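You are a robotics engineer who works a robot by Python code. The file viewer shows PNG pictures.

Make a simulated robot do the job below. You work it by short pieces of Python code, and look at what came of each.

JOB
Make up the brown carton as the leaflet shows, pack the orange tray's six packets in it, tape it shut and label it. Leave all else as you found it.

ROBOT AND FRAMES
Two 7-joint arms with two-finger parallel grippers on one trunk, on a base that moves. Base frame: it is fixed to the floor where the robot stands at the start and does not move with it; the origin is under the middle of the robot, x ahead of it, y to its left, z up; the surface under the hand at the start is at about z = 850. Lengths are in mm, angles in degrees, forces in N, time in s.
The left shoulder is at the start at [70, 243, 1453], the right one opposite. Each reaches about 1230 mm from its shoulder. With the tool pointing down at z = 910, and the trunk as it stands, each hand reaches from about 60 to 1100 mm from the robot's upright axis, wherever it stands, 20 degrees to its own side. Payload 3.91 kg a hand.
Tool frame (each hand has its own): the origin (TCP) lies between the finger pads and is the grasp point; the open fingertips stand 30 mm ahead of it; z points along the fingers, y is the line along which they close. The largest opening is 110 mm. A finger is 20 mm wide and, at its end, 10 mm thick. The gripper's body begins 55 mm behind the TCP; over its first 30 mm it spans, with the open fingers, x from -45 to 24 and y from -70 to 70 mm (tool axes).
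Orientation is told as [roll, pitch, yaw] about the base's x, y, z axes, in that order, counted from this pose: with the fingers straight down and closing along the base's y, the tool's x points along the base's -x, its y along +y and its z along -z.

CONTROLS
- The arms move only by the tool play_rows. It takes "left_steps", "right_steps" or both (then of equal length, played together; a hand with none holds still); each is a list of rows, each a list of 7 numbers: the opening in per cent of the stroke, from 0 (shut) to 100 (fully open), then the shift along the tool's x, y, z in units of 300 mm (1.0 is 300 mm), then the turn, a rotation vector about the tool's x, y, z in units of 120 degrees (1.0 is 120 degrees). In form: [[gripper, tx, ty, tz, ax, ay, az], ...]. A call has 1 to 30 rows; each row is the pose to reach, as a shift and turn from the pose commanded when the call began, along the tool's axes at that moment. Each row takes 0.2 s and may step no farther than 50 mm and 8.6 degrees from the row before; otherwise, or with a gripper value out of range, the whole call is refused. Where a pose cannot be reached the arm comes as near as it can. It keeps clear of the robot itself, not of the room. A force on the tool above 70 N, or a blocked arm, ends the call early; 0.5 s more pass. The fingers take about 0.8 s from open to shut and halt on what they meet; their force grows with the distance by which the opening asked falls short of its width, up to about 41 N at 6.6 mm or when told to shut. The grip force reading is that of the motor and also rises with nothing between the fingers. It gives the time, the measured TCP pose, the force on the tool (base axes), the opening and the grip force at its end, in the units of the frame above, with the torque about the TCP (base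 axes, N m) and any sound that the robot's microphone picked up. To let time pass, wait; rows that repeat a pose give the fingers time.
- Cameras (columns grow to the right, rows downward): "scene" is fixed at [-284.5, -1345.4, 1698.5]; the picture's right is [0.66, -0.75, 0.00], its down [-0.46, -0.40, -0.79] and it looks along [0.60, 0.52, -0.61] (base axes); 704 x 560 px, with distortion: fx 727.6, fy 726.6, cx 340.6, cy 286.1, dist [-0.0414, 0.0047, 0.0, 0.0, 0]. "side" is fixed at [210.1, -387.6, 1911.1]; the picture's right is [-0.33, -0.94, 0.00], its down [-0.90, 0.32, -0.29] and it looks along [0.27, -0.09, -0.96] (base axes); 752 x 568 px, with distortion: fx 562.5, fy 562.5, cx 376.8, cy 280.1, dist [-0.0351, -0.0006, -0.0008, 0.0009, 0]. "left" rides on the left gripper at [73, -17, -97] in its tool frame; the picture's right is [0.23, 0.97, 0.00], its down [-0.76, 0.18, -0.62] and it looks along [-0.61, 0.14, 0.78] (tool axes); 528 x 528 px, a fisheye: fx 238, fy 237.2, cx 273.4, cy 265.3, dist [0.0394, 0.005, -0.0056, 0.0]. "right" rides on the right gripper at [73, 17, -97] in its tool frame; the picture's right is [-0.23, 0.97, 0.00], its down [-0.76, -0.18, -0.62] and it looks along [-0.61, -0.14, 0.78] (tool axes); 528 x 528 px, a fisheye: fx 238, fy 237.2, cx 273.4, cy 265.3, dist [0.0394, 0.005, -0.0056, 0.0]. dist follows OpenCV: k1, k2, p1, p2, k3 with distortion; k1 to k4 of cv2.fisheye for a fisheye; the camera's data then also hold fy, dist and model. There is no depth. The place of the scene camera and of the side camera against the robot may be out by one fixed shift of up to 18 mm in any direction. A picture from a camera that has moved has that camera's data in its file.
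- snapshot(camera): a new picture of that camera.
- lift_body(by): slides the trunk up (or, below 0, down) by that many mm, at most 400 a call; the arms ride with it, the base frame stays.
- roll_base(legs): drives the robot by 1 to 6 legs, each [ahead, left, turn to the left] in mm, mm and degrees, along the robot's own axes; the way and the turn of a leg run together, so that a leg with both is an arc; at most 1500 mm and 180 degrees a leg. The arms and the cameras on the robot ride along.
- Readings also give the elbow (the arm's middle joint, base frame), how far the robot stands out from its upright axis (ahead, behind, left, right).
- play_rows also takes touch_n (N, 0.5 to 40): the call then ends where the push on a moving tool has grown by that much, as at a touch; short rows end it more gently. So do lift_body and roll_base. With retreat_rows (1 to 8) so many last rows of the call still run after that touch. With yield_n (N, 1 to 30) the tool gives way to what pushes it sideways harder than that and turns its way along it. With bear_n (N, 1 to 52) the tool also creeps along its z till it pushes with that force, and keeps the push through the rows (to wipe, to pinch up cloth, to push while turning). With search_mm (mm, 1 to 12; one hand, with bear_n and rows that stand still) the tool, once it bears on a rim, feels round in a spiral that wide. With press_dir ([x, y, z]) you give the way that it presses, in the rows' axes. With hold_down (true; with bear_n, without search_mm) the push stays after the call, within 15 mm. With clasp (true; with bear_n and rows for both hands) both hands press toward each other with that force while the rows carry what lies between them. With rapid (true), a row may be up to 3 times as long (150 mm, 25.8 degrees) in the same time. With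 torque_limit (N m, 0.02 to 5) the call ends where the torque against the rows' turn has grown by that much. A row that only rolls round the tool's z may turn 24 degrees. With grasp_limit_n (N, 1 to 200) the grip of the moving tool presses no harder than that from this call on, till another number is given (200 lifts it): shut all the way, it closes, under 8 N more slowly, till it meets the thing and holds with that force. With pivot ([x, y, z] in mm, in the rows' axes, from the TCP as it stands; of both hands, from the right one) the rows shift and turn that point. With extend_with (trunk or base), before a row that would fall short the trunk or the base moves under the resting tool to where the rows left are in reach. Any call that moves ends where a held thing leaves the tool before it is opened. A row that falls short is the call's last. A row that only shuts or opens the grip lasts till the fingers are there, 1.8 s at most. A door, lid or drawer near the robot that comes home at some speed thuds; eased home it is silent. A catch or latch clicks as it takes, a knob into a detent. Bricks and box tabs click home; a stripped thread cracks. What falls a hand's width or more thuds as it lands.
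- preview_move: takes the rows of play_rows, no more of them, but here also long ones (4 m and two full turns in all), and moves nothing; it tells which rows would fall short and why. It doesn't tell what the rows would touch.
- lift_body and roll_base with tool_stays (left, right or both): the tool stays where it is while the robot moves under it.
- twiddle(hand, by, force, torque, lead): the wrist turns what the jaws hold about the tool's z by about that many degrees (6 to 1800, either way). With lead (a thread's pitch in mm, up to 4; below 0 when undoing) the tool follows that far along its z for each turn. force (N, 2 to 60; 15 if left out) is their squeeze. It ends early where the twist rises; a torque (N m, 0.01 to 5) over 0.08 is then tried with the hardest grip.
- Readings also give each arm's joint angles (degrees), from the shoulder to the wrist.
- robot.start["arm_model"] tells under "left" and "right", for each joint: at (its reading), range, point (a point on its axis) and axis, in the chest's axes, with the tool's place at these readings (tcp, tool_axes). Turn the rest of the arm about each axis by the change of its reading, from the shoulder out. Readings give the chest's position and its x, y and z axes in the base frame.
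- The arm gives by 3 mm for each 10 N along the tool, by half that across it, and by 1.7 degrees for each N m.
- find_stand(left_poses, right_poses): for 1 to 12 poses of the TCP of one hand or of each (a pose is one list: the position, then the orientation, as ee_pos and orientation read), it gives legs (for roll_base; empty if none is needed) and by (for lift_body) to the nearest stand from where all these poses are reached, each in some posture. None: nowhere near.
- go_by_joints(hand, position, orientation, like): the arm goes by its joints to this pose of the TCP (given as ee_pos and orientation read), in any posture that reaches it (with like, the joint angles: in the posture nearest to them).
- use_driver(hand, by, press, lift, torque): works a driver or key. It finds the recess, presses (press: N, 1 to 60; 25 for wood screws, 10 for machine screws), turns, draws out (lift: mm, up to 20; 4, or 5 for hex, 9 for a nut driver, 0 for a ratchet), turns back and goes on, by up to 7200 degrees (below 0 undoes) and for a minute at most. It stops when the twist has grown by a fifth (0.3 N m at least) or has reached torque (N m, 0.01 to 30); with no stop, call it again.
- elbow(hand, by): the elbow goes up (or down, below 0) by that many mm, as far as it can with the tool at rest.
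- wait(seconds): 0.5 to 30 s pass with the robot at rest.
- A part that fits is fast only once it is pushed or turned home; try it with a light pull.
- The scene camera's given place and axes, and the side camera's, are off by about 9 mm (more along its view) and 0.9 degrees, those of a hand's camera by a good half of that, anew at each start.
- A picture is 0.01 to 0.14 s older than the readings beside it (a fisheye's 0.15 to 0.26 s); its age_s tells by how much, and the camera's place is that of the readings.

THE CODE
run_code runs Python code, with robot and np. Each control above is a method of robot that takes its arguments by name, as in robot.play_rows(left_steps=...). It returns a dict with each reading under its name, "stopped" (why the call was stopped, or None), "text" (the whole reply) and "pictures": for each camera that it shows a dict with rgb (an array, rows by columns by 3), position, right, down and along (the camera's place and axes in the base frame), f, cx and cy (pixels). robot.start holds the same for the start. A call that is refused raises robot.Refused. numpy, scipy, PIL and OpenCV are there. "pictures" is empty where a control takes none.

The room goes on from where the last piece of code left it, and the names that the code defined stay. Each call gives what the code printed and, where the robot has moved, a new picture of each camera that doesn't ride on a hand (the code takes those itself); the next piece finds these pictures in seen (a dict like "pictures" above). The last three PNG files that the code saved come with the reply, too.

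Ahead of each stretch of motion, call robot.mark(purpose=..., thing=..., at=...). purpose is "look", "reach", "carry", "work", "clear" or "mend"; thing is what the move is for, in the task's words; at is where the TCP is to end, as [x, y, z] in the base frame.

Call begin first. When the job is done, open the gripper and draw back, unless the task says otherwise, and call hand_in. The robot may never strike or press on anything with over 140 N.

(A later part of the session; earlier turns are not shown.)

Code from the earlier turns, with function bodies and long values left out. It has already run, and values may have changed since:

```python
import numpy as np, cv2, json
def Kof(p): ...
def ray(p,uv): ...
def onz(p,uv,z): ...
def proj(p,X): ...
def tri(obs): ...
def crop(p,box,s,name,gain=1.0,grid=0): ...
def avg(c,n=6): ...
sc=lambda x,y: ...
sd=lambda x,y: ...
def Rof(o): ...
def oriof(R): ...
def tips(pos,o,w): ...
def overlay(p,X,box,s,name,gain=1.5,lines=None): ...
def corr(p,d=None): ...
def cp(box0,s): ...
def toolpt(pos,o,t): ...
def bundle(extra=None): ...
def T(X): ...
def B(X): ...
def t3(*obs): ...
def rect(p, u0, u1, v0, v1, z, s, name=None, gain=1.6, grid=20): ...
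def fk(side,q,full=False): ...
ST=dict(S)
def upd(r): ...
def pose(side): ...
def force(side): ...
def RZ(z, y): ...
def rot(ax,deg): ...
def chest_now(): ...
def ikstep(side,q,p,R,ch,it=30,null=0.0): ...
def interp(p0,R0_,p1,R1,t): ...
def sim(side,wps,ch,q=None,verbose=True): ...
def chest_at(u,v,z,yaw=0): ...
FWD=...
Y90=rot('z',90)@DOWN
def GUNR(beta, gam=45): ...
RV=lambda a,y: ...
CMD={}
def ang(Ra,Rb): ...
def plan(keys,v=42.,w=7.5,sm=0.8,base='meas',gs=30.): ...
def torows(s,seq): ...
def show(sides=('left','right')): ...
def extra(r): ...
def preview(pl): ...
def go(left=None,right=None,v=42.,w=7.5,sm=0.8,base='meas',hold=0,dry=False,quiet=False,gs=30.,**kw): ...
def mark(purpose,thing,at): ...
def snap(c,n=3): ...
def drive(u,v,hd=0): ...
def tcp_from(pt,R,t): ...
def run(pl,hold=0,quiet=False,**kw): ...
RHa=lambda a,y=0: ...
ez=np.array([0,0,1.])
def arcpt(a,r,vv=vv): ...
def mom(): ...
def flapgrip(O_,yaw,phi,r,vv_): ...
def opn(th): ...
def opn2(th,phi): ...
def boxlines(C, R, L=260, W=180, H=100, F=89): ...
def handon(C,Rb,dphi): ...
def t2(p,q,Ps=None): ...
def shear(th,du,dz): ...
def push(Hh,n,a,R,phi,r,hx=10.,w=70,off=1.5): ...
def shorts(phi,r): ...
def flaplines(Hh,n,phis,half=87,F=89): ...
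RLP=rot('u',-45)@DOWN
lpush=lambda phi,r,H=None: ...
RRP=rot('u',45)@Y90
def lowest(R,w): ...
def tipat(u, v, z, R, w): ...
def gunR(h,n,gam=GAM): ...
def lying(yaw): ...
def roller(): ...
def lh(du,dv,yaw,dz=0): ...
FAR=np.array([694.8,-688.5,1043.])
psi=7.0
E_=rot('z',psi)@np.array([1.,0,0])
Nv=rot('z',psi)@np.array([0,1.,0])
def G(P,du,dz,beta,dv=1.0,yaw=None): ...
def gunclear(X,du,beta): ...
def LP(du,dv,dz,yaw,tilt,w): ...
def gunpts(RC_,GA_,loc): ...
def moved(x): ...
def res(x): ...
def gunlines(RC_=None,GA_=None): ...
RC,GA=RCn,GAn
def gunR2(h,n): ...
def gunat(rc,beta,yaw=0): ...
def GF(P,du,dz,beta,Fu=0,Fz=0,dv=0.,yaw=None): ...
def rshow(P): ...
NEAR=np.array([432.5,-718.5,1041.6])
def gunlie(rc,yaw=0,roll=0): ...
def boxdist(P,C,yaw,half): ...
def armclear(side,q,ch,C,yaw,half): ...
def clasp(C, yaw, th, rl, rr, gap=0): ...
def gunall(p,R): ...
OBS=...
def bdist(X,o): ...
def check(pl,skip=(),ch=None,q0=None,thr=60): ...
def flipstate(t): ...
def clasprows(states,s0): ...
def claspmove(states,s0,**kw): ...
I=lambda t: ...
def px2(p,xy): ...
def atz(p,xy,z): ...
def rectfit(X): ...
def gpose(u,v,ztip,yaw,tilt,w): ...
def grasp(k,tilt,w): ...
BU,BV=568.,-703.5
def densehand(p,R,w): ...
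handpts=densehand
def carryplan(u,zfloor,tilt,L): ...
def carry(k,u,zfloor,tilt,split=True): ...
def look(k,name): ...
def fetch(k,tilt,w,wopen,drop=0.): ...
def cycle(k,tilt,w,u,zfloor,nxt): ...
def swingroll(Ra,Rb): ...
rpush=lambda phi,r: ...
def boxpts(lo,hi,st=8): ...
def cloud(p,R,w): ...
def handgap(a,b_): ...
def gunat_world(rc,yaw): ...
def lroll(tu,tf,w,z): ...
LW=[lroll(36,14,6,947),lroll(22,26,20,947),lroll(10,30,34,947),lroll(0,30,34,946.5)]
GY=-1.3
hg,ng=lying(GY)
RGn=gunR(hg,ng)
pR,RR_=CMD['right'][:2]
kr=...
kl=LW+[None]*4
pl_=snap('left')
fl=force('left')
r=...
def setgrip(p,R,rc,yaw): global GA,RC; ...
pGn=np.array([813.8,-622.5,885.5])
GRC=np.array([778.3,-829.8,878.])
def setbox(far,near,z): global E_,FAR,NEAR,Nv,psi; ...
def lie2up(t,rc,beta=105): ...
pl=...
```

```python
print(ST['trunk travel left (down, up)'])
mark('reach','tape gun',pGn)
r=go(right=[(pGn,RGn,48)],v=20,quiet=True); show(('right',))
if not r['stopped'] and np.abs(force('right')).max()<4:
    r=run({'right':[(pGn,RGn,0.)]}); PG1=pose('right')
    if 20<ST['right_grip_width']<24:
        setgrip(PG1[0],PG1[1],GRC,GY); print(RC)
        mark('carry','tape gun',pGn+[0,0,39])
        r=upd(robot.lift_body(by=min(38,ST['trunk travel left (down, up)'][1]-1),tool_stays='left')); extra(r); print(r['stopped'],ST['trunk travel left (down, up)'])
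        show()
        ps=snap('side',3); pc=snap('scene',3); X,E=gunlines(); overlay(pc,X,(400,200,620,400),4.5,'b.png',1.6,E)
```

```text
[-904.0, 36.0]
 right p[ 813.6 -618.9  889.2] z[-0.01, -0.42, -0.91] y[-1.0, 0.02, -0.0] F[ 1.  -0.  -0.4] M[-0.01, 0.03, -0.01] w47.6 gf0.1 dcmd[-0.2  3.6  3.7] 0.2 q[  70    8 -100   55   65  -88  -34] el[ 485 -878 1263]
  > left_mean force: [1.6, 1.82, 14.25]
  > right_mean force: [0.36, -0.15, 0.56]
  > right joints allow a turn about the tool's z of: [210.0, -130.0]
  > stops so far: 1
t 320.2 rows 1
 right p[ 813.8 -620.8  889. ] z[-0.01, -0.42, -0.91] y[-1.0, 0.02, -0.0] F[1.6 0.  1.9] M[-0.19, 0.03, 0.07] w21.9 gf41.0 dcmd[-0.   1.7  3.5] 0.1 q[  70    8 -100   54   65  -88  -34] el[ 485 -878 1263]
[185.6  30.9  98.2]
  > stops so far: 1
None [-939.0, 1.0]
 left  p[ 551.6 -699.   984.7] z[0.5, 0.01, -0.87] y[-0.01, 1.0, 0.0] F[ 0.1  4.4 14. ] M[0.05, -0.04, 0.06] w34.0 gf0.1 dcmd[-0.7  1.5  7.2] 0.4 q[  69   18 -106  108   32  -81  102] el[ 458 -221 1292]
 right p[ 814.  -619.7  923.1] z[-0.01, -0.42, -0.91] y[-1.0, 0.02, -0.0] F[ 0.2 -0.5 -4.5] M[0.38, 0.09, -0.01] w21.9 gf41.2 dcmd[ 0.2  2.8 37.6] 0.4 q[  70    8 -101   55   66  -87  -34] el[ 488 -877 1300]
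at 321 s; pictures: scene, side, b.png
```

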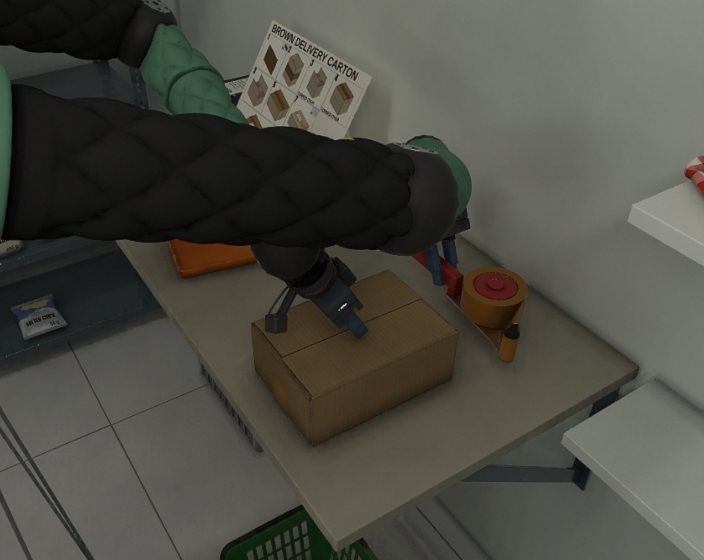

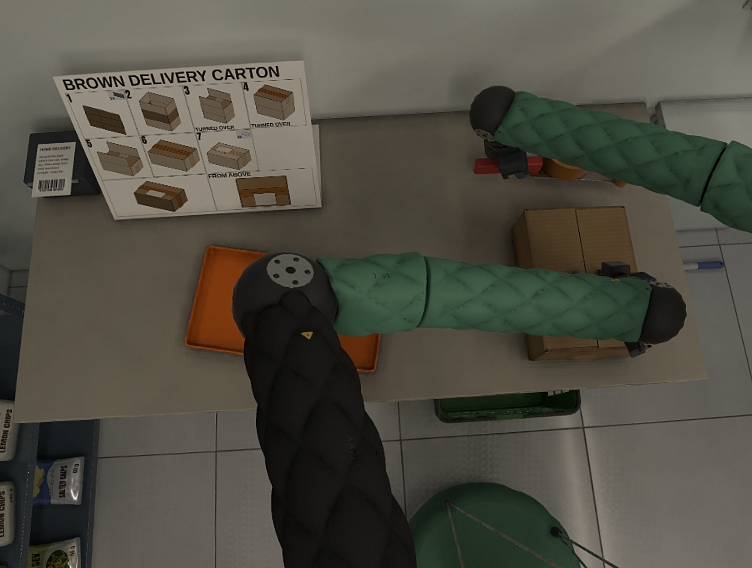

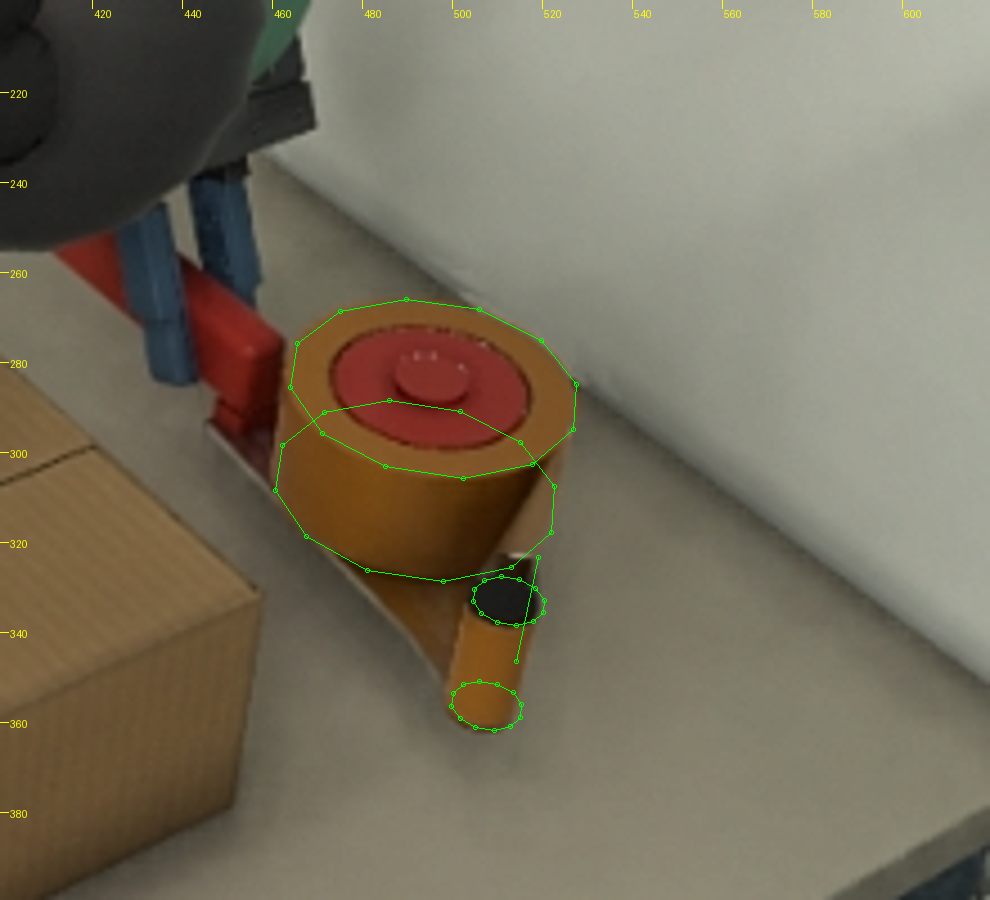

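```python
setbox([704.5,-649.5],[444.5,-647.5],953.5)
pL,RL_=pose('left'); RL_=FWD(30); CMD['left']=(pL,RL_)
pR=pose('right')[0]
mark('carry','tape gun',GF(FAR,32,-44,105)[0])
r=go(left=[(pL+[0,0,-4.5],RL_,34)],right=[lie2up(0.08,(778,-824,935))],base={'left':'cmd','right':'meas'},v=14,sm=0.4,quiet=True); show()
fz=force('left')[2]; dz=float(np.clip((fz-17)*0.4,-5,4)); print(dz)
p1=CMD['left'][0]+[0,0,dz]
kl=[(p1,RL_,34),(p1+[2,22,0],RL_,34),(p1+[6,52,0],RL_,34),(p1+[6,50,0],RL_,34)]
kr=[lie2up(0.2,(776,-815,942)),lie2up(0.5,(768,-765,940)),lie2up(0.85,(754,-685,928)),GF(FAR,36,-42,105)]
pl=plan({'left':kl,'right':kr},base='cmd',v=38,w=6.5)
for k in('wL','wR','wN','wF','top'): OBS[k]=(OBS[k][0]+[6,52,0],)+OBS[k][1:]
b=check(pl,skip=('tray','gun','top'),thr=60)
def gunall(p,R):
    L=[(s_,c[0]+r_*np.cos(t),c[1]+r_*np.sin(t)) for s_ in(-29,25) for c,r_ in(((0,0),13),((105,58),54)) for t in np.linspace(0,6.28,12)]+[(s_,h,n) for s_ in(-15,15) for h in(164,230,296) for n in(20,46)]
    return p+(RC+np.array(L)@GA.T)@R.T
print([int(gunall(q[0],q[1])[:,0].min()) for q in pl['right']],[int(gunall(q[0],q[1])[:,2].min()) for q in pl['right']])
if min(d for d,_ in b.values())>20:
    r=run(pl); rshow(FAR)
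    ps=snap('side',4); rect(ps,400,800,-820,-500,953.5,2.6,'a.png',1.9,20)
    pc=snap('scene',3); X,E=gunlines(); overlay(pc,X,(340,130,540,350),4.5,'b.png',1.6,E); overlay(ps,X,(490,80,650,240),6,'c.png',1.6,E)
```

```text
left  p[ 551.5 -699.1  984.5] z[0.5, 0.0, -0.86] y[-0.0, 1.0, 0.0] F[-0.8  5.4 22.5] M[0.02, -0.15, 0.08] w34.0 gf0.1 dcmd[-0.1 -0.   4.3] 0.4 q[  69   18 -106  108   32  -81  102] el[ 453 -222 1290]
 right p[ 816.  -619.   972.2] z[-0.02, -0.31, -0.95] y[-1.0, 0.03, 0.01] F[ 0.3 -0.3 -4.4] M[0.42, 0.02, 0.01] w21.9 gf40.8 dcmd[-1.2 -0.5  1.2] 0.5 q[ 72  12 -96  61  68 -88 -34] el[ 490 -914 1321]
2.199999999999999
left rows 16 ikerr 0 q [  69   22 -107  109   32  -78   99] elbow [ 444. -172. 1297.] {'wL/hand': (58, 12), 'wR/hand': (13, 0), 'wN/hand': (52, 0)}
right rows 16 ikerr 0 q [ 52  27 -54  66 118 -69 -64] elbow [  394. -1052.  1210.] {'shelfU/arm': (34, 14)}
arm-arm 106 0
[764, 763, 761, 760, 758, 756, 754, 751, 749, 746, 743, 741, 737, 732, 728, 726] [905, 906, 908, 907, 906, 906, 907, 906, 902, 901, 902, 904, 904, 900, 899, 898]
  > left joints allow a turn about the tool's z of: [310.0, -140.0]
  > right joints allow a turn about the tool's z of: [250.0, -110.0]
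  > stops so far: 1
t 326.5 rows 16
 left  p[ 556.2 -655.6  984.6] z[0.5, -0.01, -0.87] y[0.0, 1.0, -0.01] F[-1.8 -7.  19.2] M[-0.17, -0.04, -0.06] w34.0 gf0.0 dcmd[-1.3 -6.6  2.2] 0.4 q[  69   23 -106  110   31  -78  100] el[ 440 -174 1301]
 right p[ 822.1 -661.7 1107.9] z[-0.1, 0.9, -0.42] y[-0.97, 0.01, 0.26] F[ 0.9  0.2 -4.9] M[-0.01, 0.01, 0.03] w21.9 gf41.1 dcmd[-2.3 -0.2  1.8] 0.8 q[ 52  28 -54  69 117 -68 -62] el[  388 -1068  1211]
roller [ 738.7 -652.   912.9] du 34.2 dv -2.3 dz -40.6 F [ 0.9  0.2 -4.9] w 21.9
at 327 s; pictures: scene, side, a.png, b.png, c.png
```

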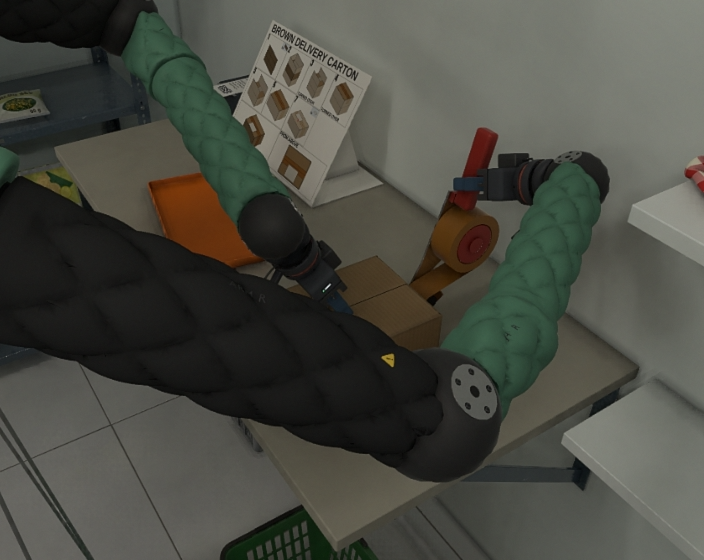

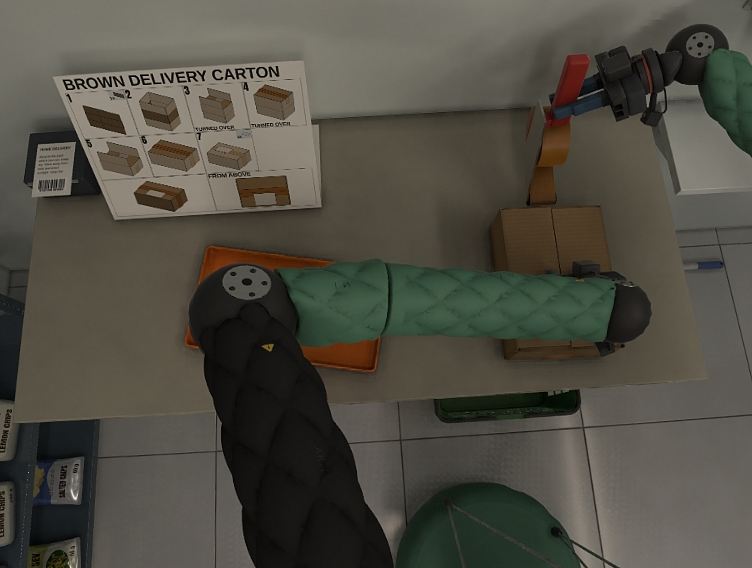

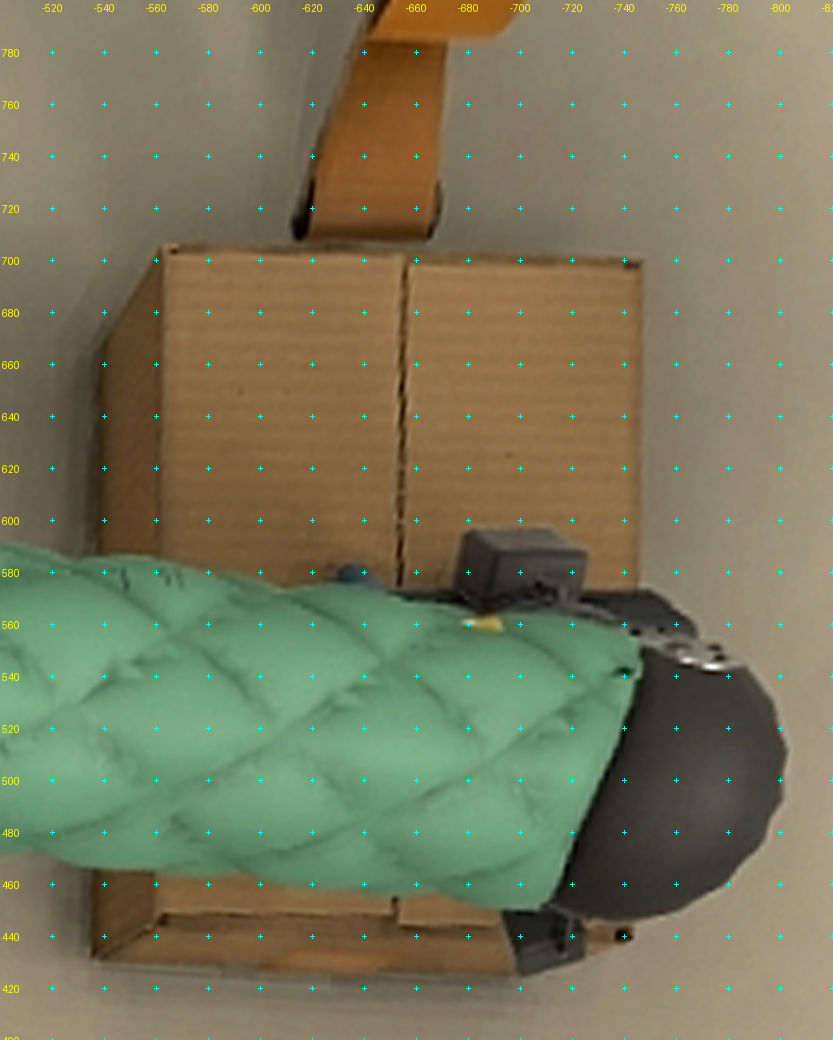

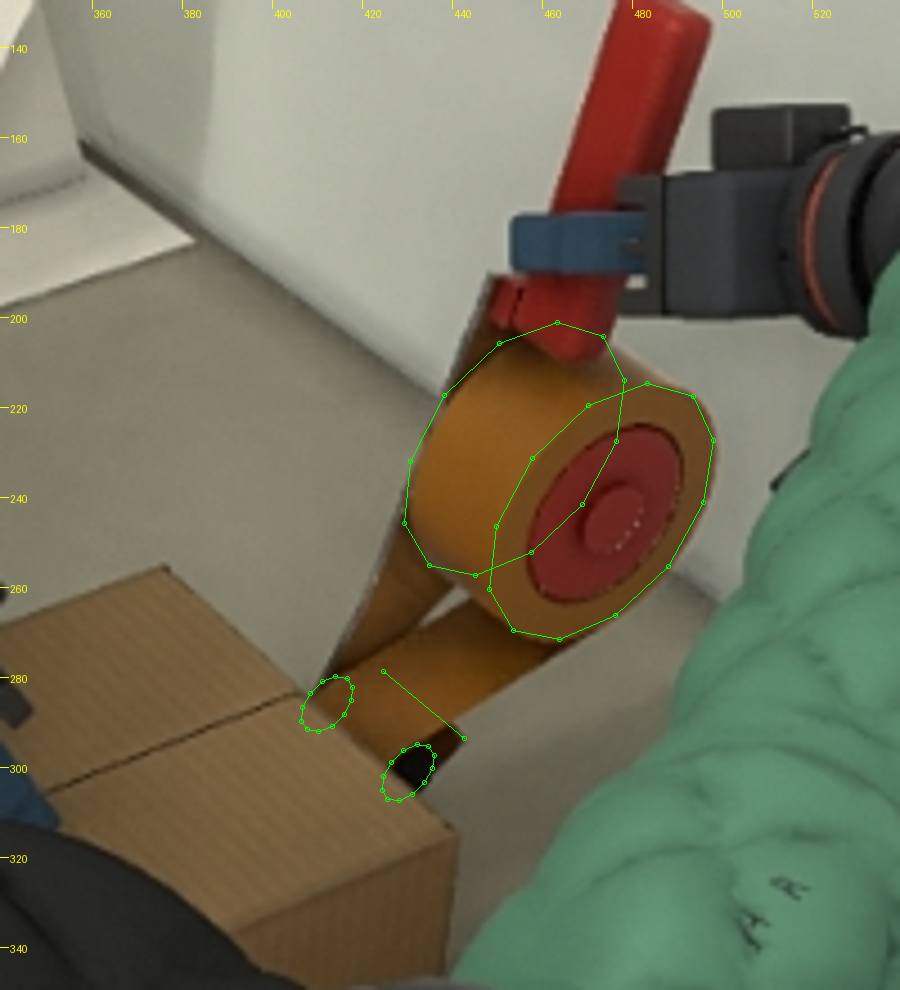

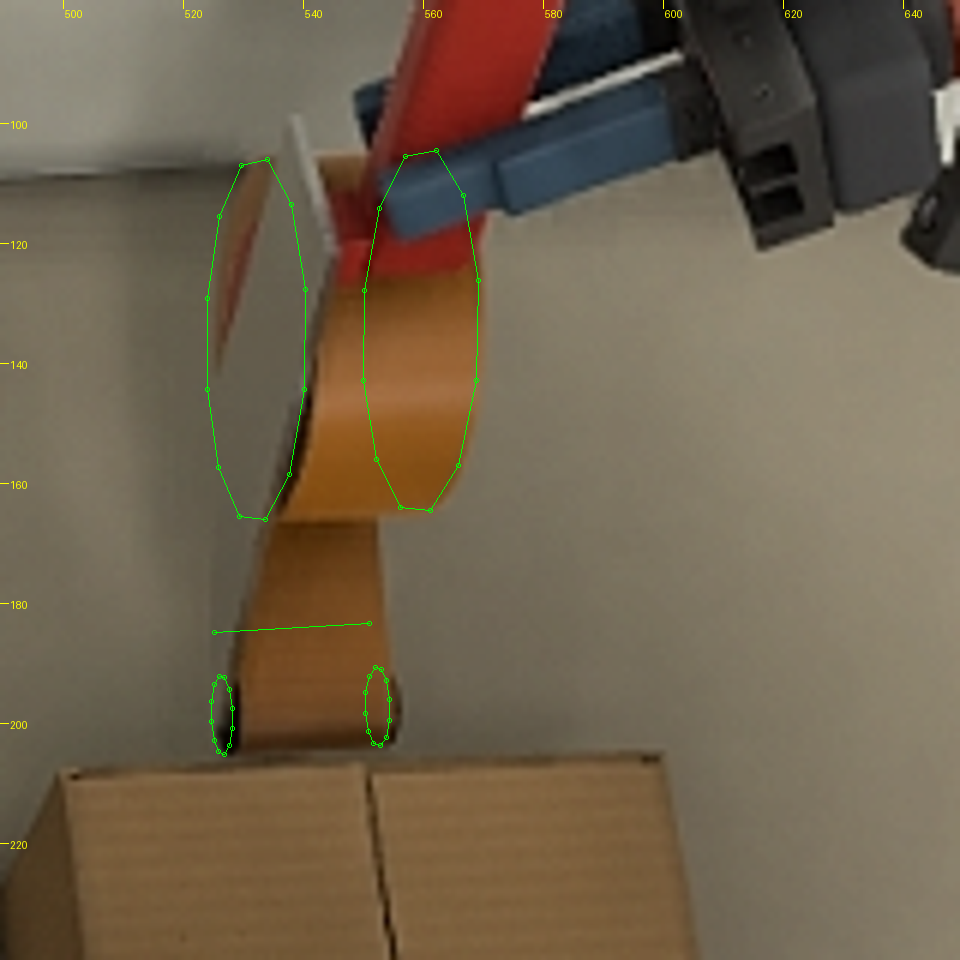

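```python
setbox([703.,-655.5],[443.5,-652.],952.7)
p,R=pose('right'); RC=RC+R.T@(-2.5*Nv)
yw=-1.7
pLc=CMD['left'][0]+[0.5,-3.8,0]
mark('work','tape on the carton top',GF(FAR,12.5,-49,105)[0])
r=go(right=[GF(FAR,18,-49,105,yaw=yw),GF(FAR,5.5,-49,105,yaw=yw)],left=[(pLc,None,34),None],v=[14,6],base={'left':'cmd','right':'meas'},sm=0.5,quiet=True); extra(r); rshow(FAR); show(('left',))
f=force('right'); du=5.5+float(np.clip((f[0]-6.3)*1.3,-4,3)); print('du',du)
if not r['stopped'] and 2<f[0]<10:
    W=[GF(FAR,du,-47,105,yaw=yw),GF(FAR,du,-4,105,yaw=yw),GF(FAR,du+0.5,5,104,yaw=yw),GF(FAR,4,11,103),GF(FAR,-4,12,101),GF(FAR,-10,9.8,99)]
    r=go(right=W,v=[4,12,7,5,6,4],base='cmd',sm=0.25,quiet=True); extra(r); rshow(FAR); show(('left',))
    pc=snap('scene',3); X,E=gunlines(); overlay(pc,X,(340,130,500,330),5,'b.png',1.6,E)
    ps=snap('side',3); rect(ps,560,800,-780,-520,953.5,4,'a.png',1.9,20)
```

```text
> left joints allow a turn about the tool's z of: [310.0, -140.0]
  > right joints allow a turn about the tool's z of: [250.0, -110.0]
  > heard: rip, snap, rip
  > stops so far: 1
roller [ 719.7 -653.8  899.8] du 16.7 dv 1.9 dz -52.9 F [ 6.9 -1.  -4.2] w 21.9
 left  p[ 556.4 -655.8  984.6] z[0.5, 0.0, -0.87] y[0.0, 1.0, 0.0] F[-5.5  5.1 18.4] M[0.06, 0.03, 0.03] w34.0 gf0.0 dcmd[-1.7 -2.9  2.2] 0.2 q[  69   23 -106  110   31  -79  100] el[ 443 -172 1302]
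du 6.300153059620599
  > right joints allow a turn about the tool's z of: [250.0, -110.0]
  > heard: snap, rip, rip
  > stops so far: 1
roller [ 689.5 -656.   966.1] du -13.4 dv -0.7 dz 13.4 F [ 0.6 -0.2  4.5] w 21.9
 left  p[ 556.4 -655.8  984.6] z[0.5, 0.0, -0.87] y[0.0, 1.0, 0.0] F[-3.   5.4 18.8] M[-0.0, -0.03, -0.02] w34.0 gf0.1 dcmd[-1.7 -2.9  2.2] 0.2 q[  69   23 -106  110   31  -78  100] el[ 441 -175 1300]
at 331 s; pictures: scene, side, b.png, a.png
```

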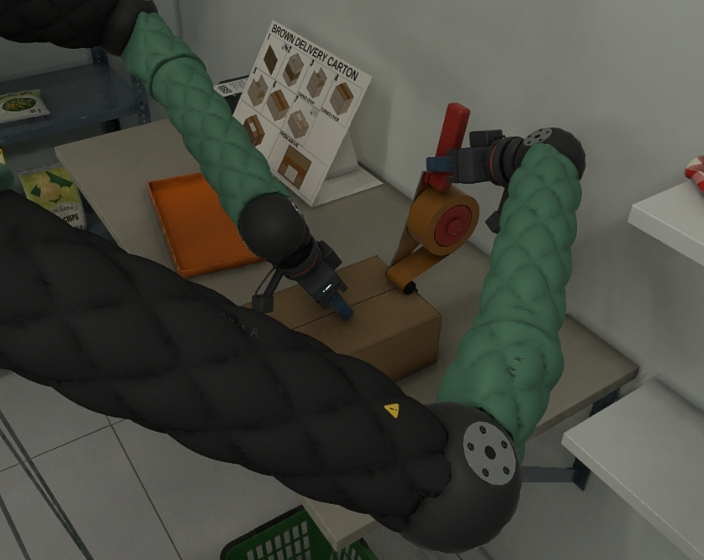

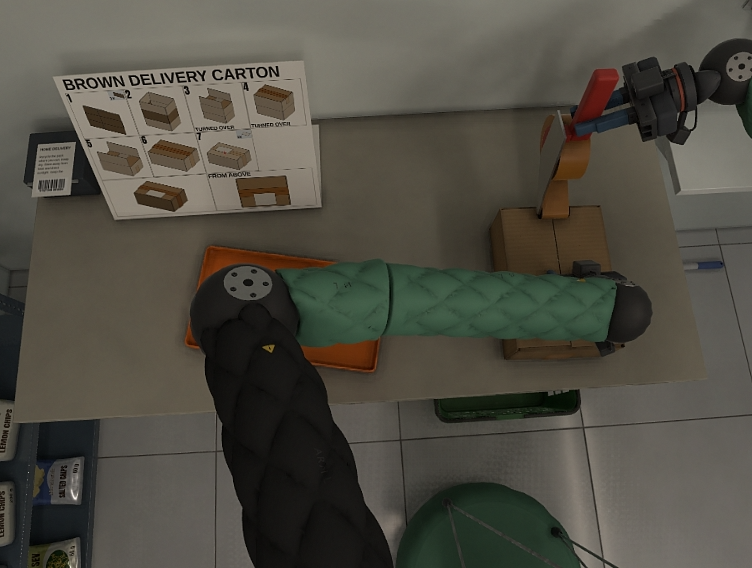

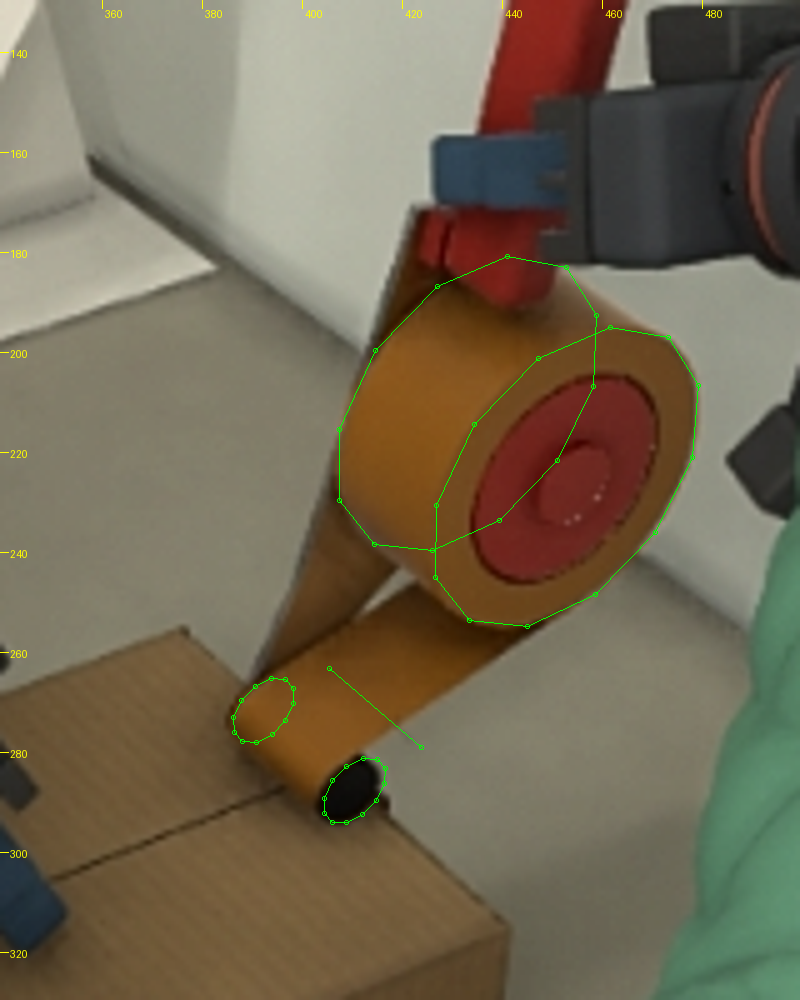

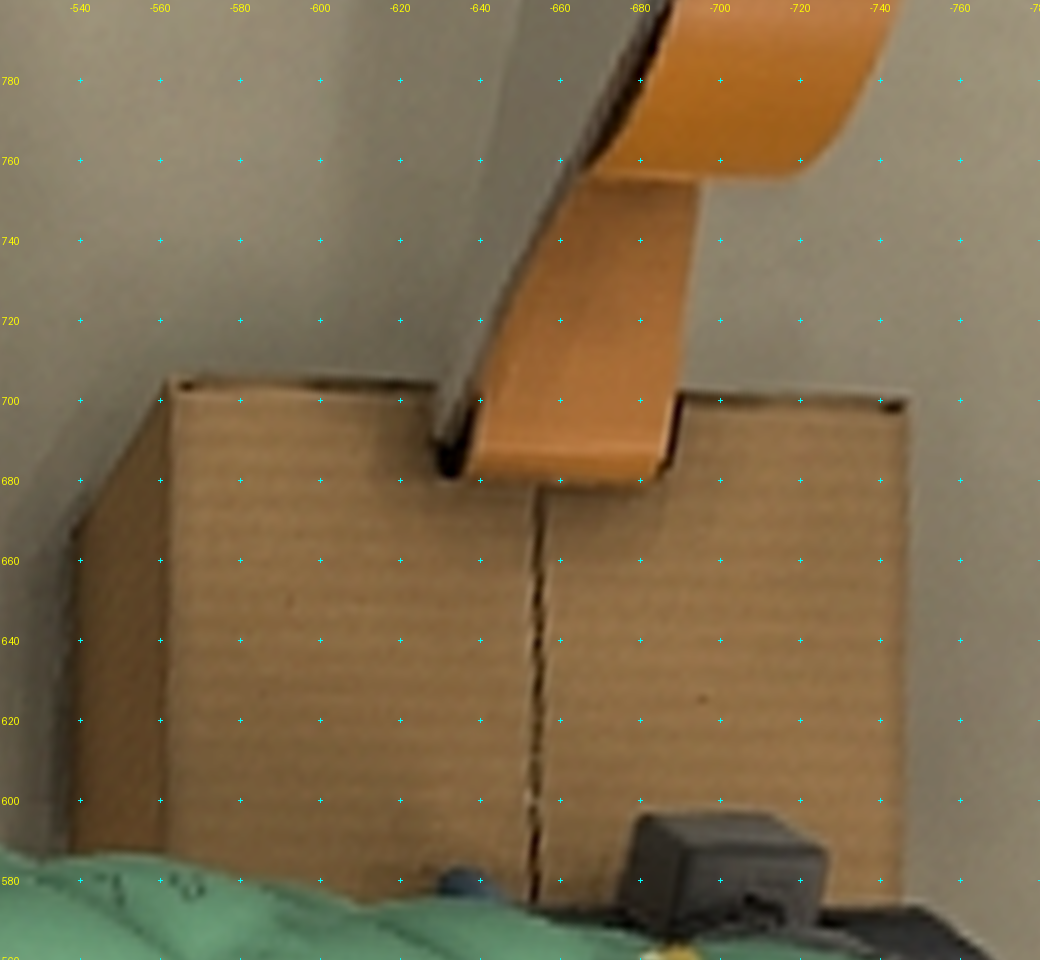

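```python
pr=snap('right',5); crop(pr,(200,0,460,140),4.5,'a.png',1.8,20)
pc=snap('scene',8); crop(pc,(370,250,450,330),11,'b.png',1.8,20)
ps=snap('side',8); crop(ps,(515,180,595,240),12,'c.png',1.9,20)
print(T(pr['position']),T(pr['along']))
```

```text
[ 733.4 -788.8 1139.2] [0.2 1.  0.2]
at 331 s; pictures: a.png, b.png, c.png
```

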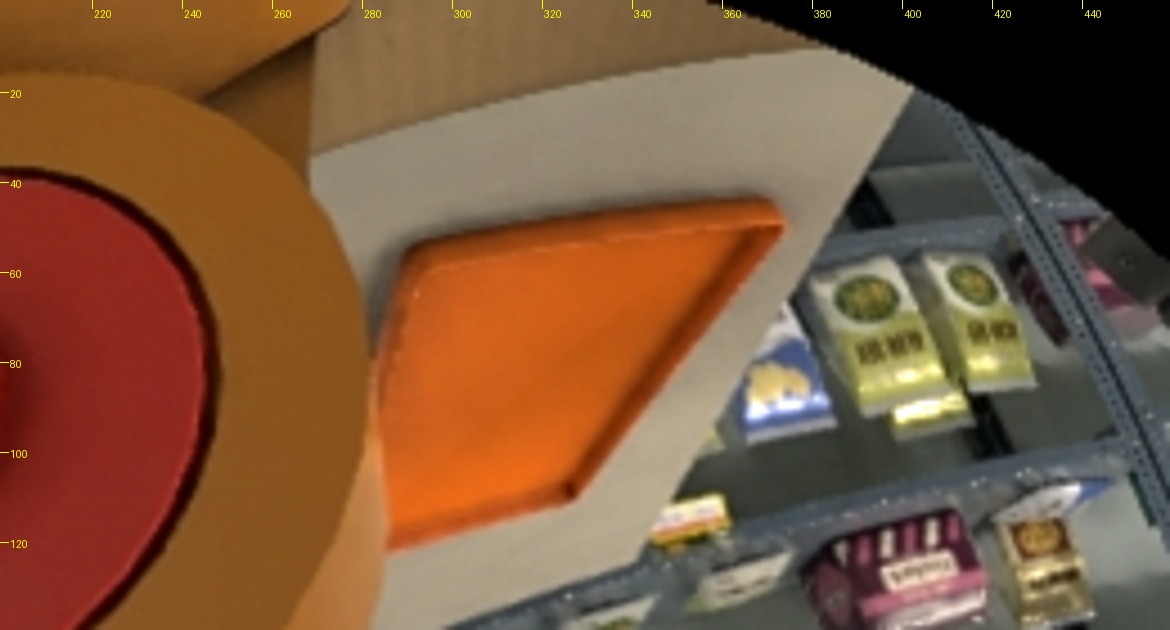

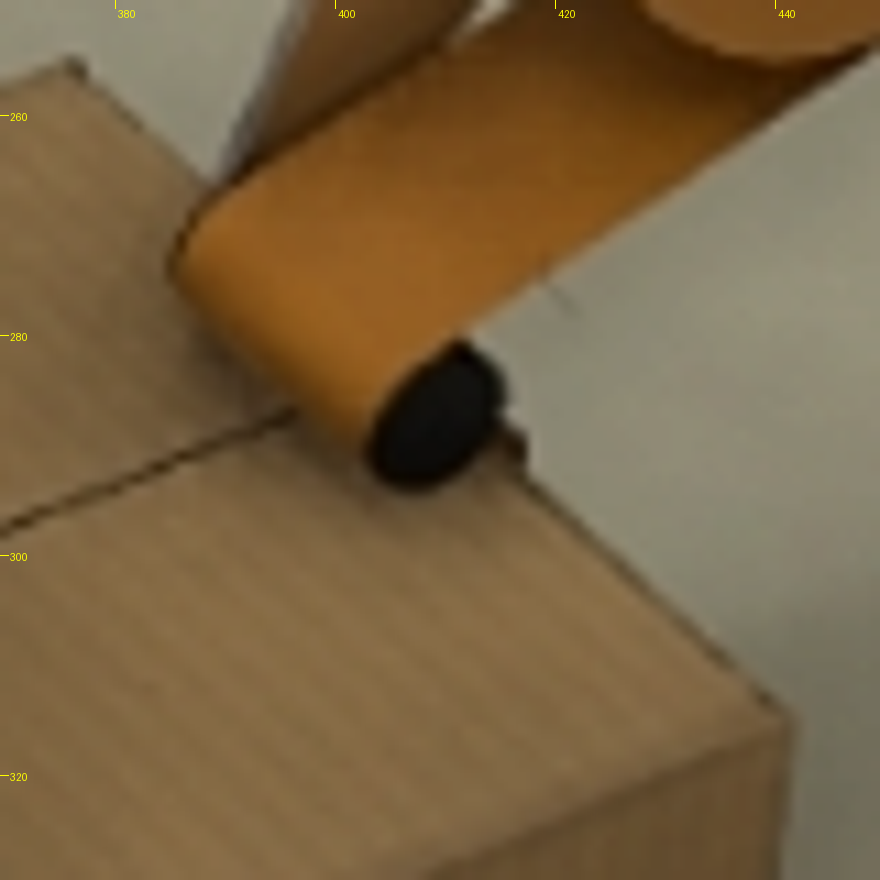

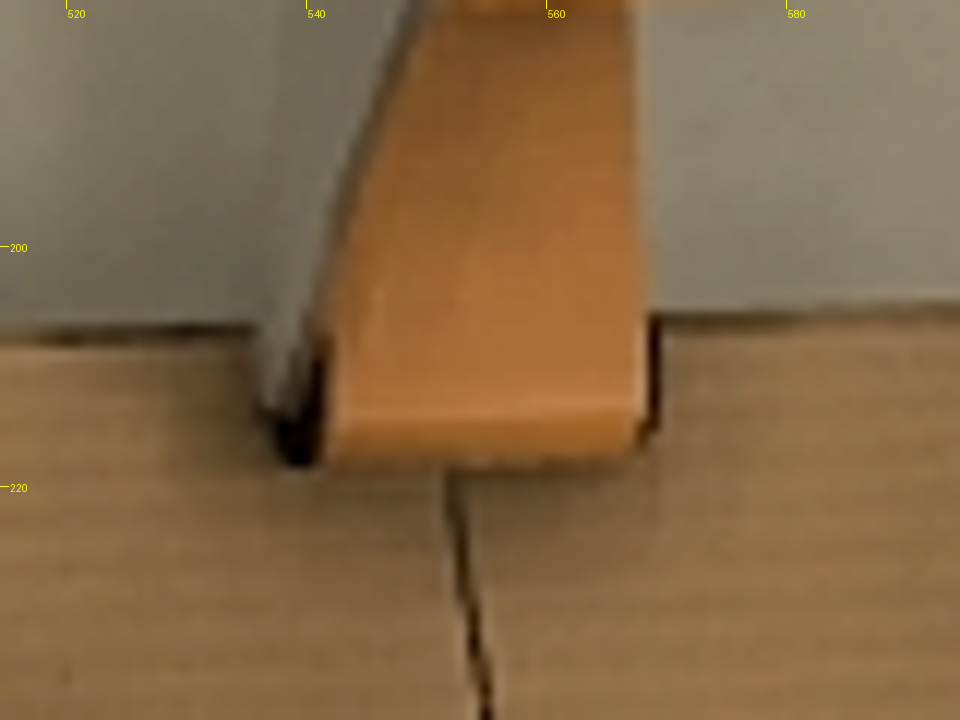

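```python
def gunclear2(X,du,beta):
    a=(X-FAR)@E_; b=(X-FAR)@Nv; z=X[:,2]-FAR[2]
    front=du-15-np.clip(z,0,None)/np.tan(np.radians(beta))
    return np.maximum(front-a,np.abs(b)-32).min()
def LP(du,dv,dz,yaw,tilt,w):
    P=FAR+du*E_+dv*Nv; return tipat(P[0],P[1],953.6+dz,rot('z',yaw)@FWD(tilt),w)
r=go(right=[GF(FAR,-35,9.8,92),GF(FAR,-70,9.8,84)],v=13,base='cmd',sm=0.5,quiet=True); extra(r); rshow(FAR)
ps=snap('side',3); rect(ps,560,800,-780,-520,953.5,4,'a.png',1.9,20)
pc=snap('scene',3); crop(pc,(330,220,460,340),7,'b.png',1.7,20)
CMD['left']=(pose('left')[0]+[0,-1.5,-7.2],FWD(30))
WL=[LP(-135,6,12,-12,30,34),LP(-140,52,16,-52,27,40),LP(-140,62,8,-82,25,44),LP(-140,62,-7.5,-82,25,44)]
pl=plan({'left':WL},base='cmd',v=[20,30,20,9])
print([int(gunclear2(handpts(*q),-70,84)) for q in pl['left']], 'after',gunclear2(handpts(*WL[-1]),-260,40))
```

```text
> right joints allow a turn about the tool's z of: [270.0, -110.0]
  > heard: rip, rip
  > stops so far: 1
roller [ 634.4 -656.8  965.2] du -68.5 dv -2.2 dz 12.5 F [1.3 0.5 9.8] w 21.9
[37, 35, 33, 30, 28, 26, 24, 27, 30, 29, 28, 27, 26, 25, 25, 25] after 16.162456012649365
at 334 s; pictures: scene, side, a.png, b.png
```

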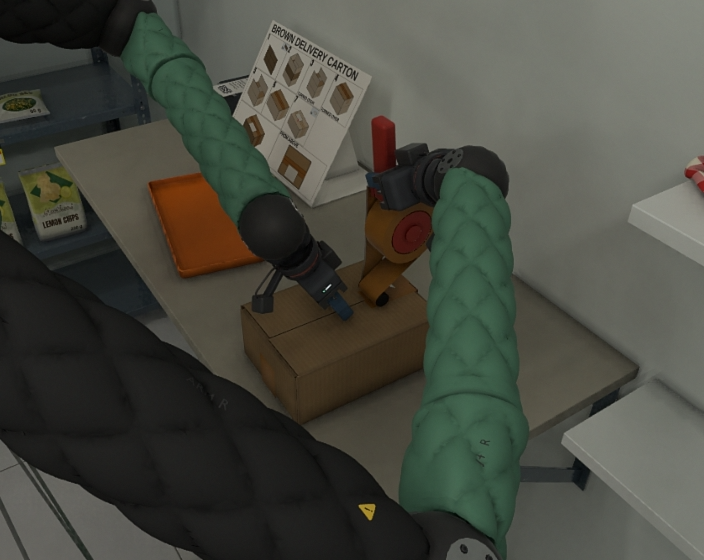

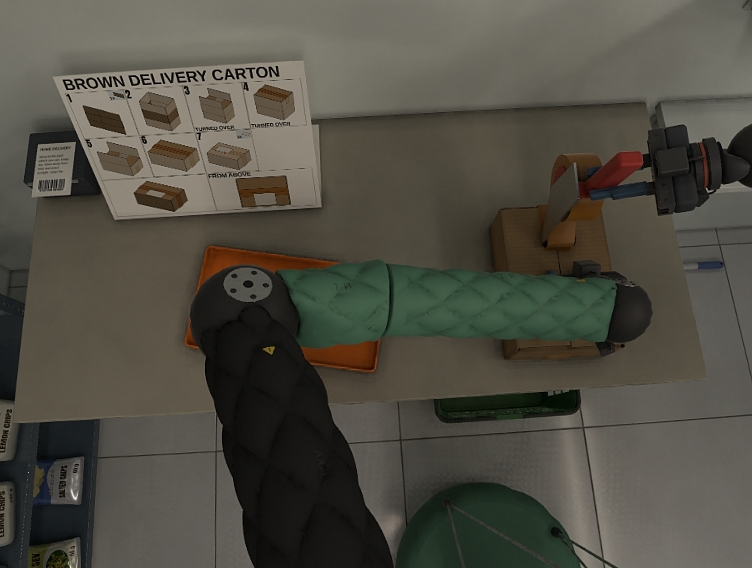

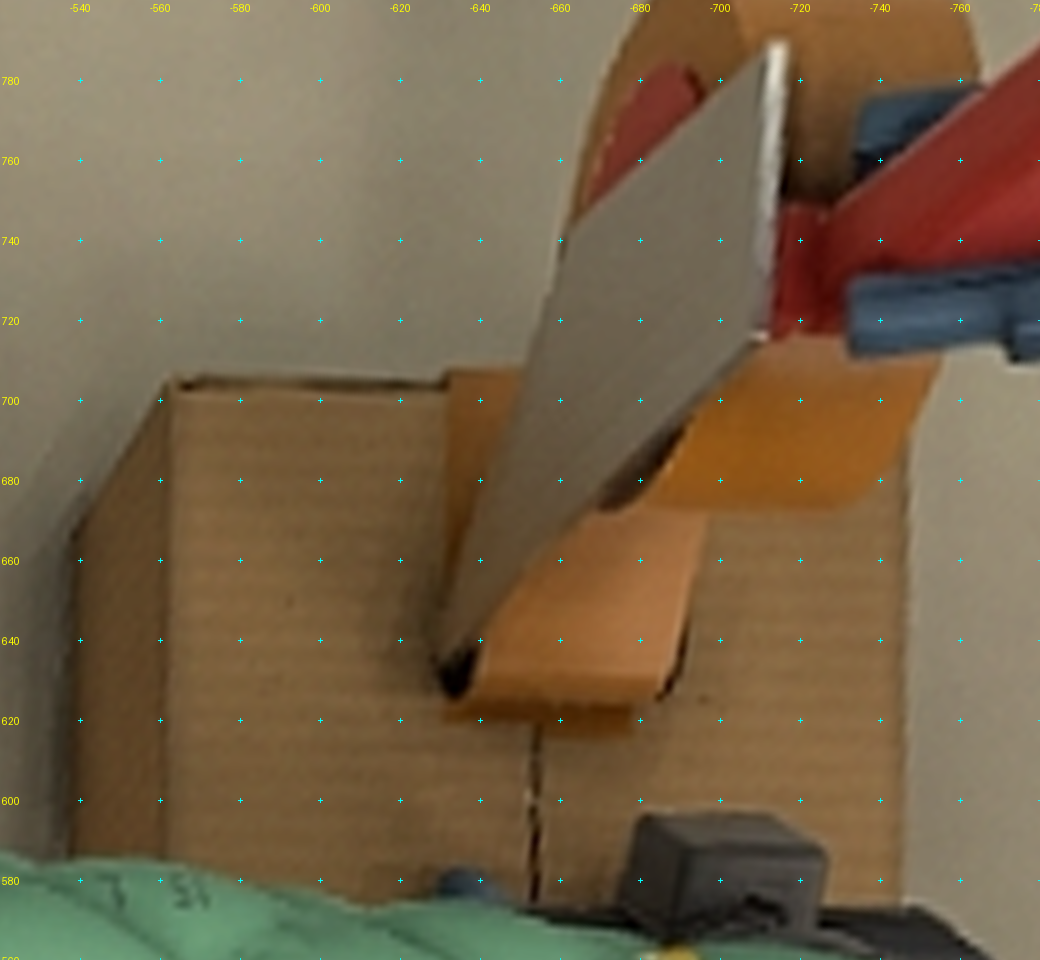

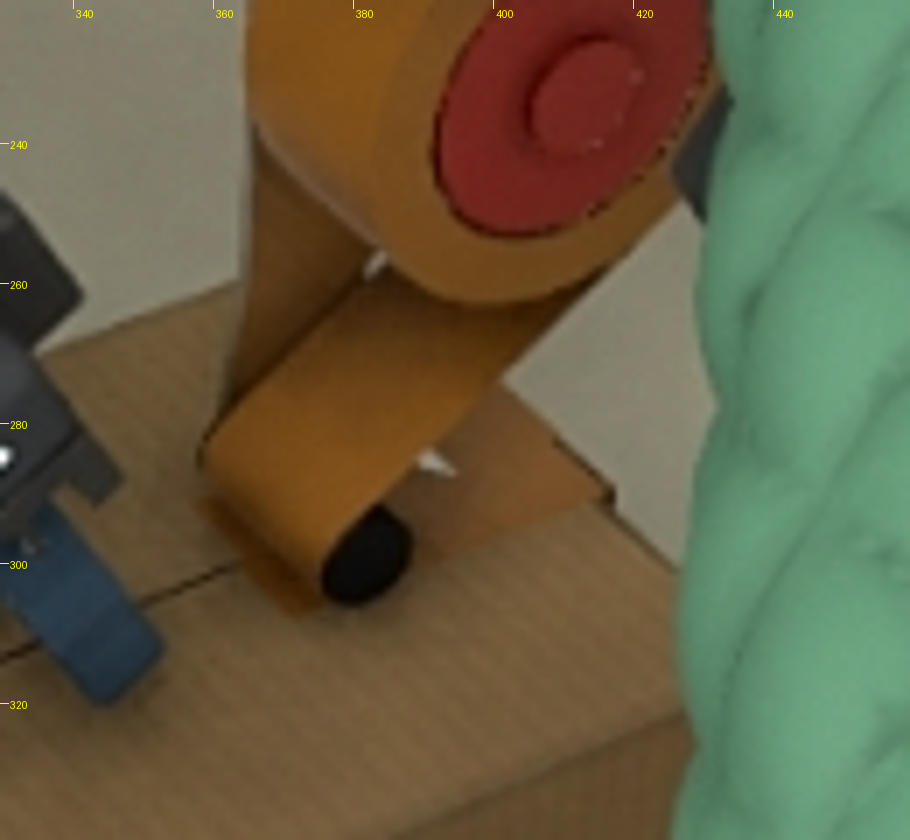

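```python
mark('work','hold the carton down beside the seam',WL[-1][0])
r=run(pl,quiet=True); extra(r); show(('left',))
if not r['stopped'] and force('left')[2]>11:
    W=[GF(NEAR,150,13.3,76,0,9,dv=1.5),GF(NEAR,95,13,58,0,8.5,dv=1.5),GF(NEAR,45,12.8,40,0,8,dv=1.5),GF(NEAR,9,12.8,27,0,6,dv=1.5)]
    pl=plan({'right':W},base='cmd',v=26,w=4.6,sm=0.5); b=check(pl,skip=('tray','gun','top'),thr=60); preview(pl)
    mark('work','tape on the carton top',W[-1][0])
    r=run(pl); rshow(NEAR); show(('left',))
    ps=snap('side',3); rect(ps,380,760,-820,-520,953.5,2.8,'a.png',1.9,20)
    pc=snap('scene',3); X,E=gunlines(); overlay(pc,X,(130,210,350,410),5,'b.png',1.6,E)
    pl_=snap('left'); overlay(pl_,X,(0,150,240,410),4,'c.png',1.6,E)
```

```text
> left joints allow a turn about the tool's z of: [180.0, -190.0]
  > stops so far: 1
 left  p[ 565.7 -575.8  985.4] z[0.05, -0.42, -0.91] y[0.99, 0.13, -0.0] F[ 0.2 -0.8 23.6] M[-0.08, -0.08, 0.12] w45.0 gf5.8 dcmd[3.7 3.3 7.9] 0.4 q[  87   31 -125  107   76  -31   -2] el[ 441 -100 1450]
right rows 17 ikerr 0 q [ -4  57 -50 139  31 -10 -66] elbow [   -7. -1278.  1174.] {}
preview 17 rows: every row is in reach
  > right joints allow a turn about the tool's z of: [300.0, -220.0]
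  > heard: rip, rip, rip
  > stops so far: 1
t 341.6 rows 17
 right p[ 280.  -659.8 1089.1] z[0.38, 0.91, -0.19] y[-0.45, 0.01, -0.89] F[-1.2  0.3  4.4] M[-0.1, -0.95, -0.05] w21.9 gf40.5 dcmd[ 0.5 -3.   2.2] 1.4 q[ -5  56 -50 140  30  -9 -67] el[  -13 -1282  1169]
roller [ 453.1 -652.1  966.7] du 9.6 dv 0.0 dz 14.0 F [-1.2  0.3  4.4] w 21.9
 left  p[ 565.7 -575.8  985.4] z[0.05, -0.42, -0.91] y[0.99, 0.13, -0.0] F[ 0.3 -1.5 22.7] M[-0.1, -0.1, 0.05] w45.0 gf5.7 dcmd[3.7 3.3 7.9] 0.4 q[  87   31 -125  107   76  -31   -3] el[ 442  -99 1446]
at 342 s; pictures: scene, side, a.png, b.png, c.png
```

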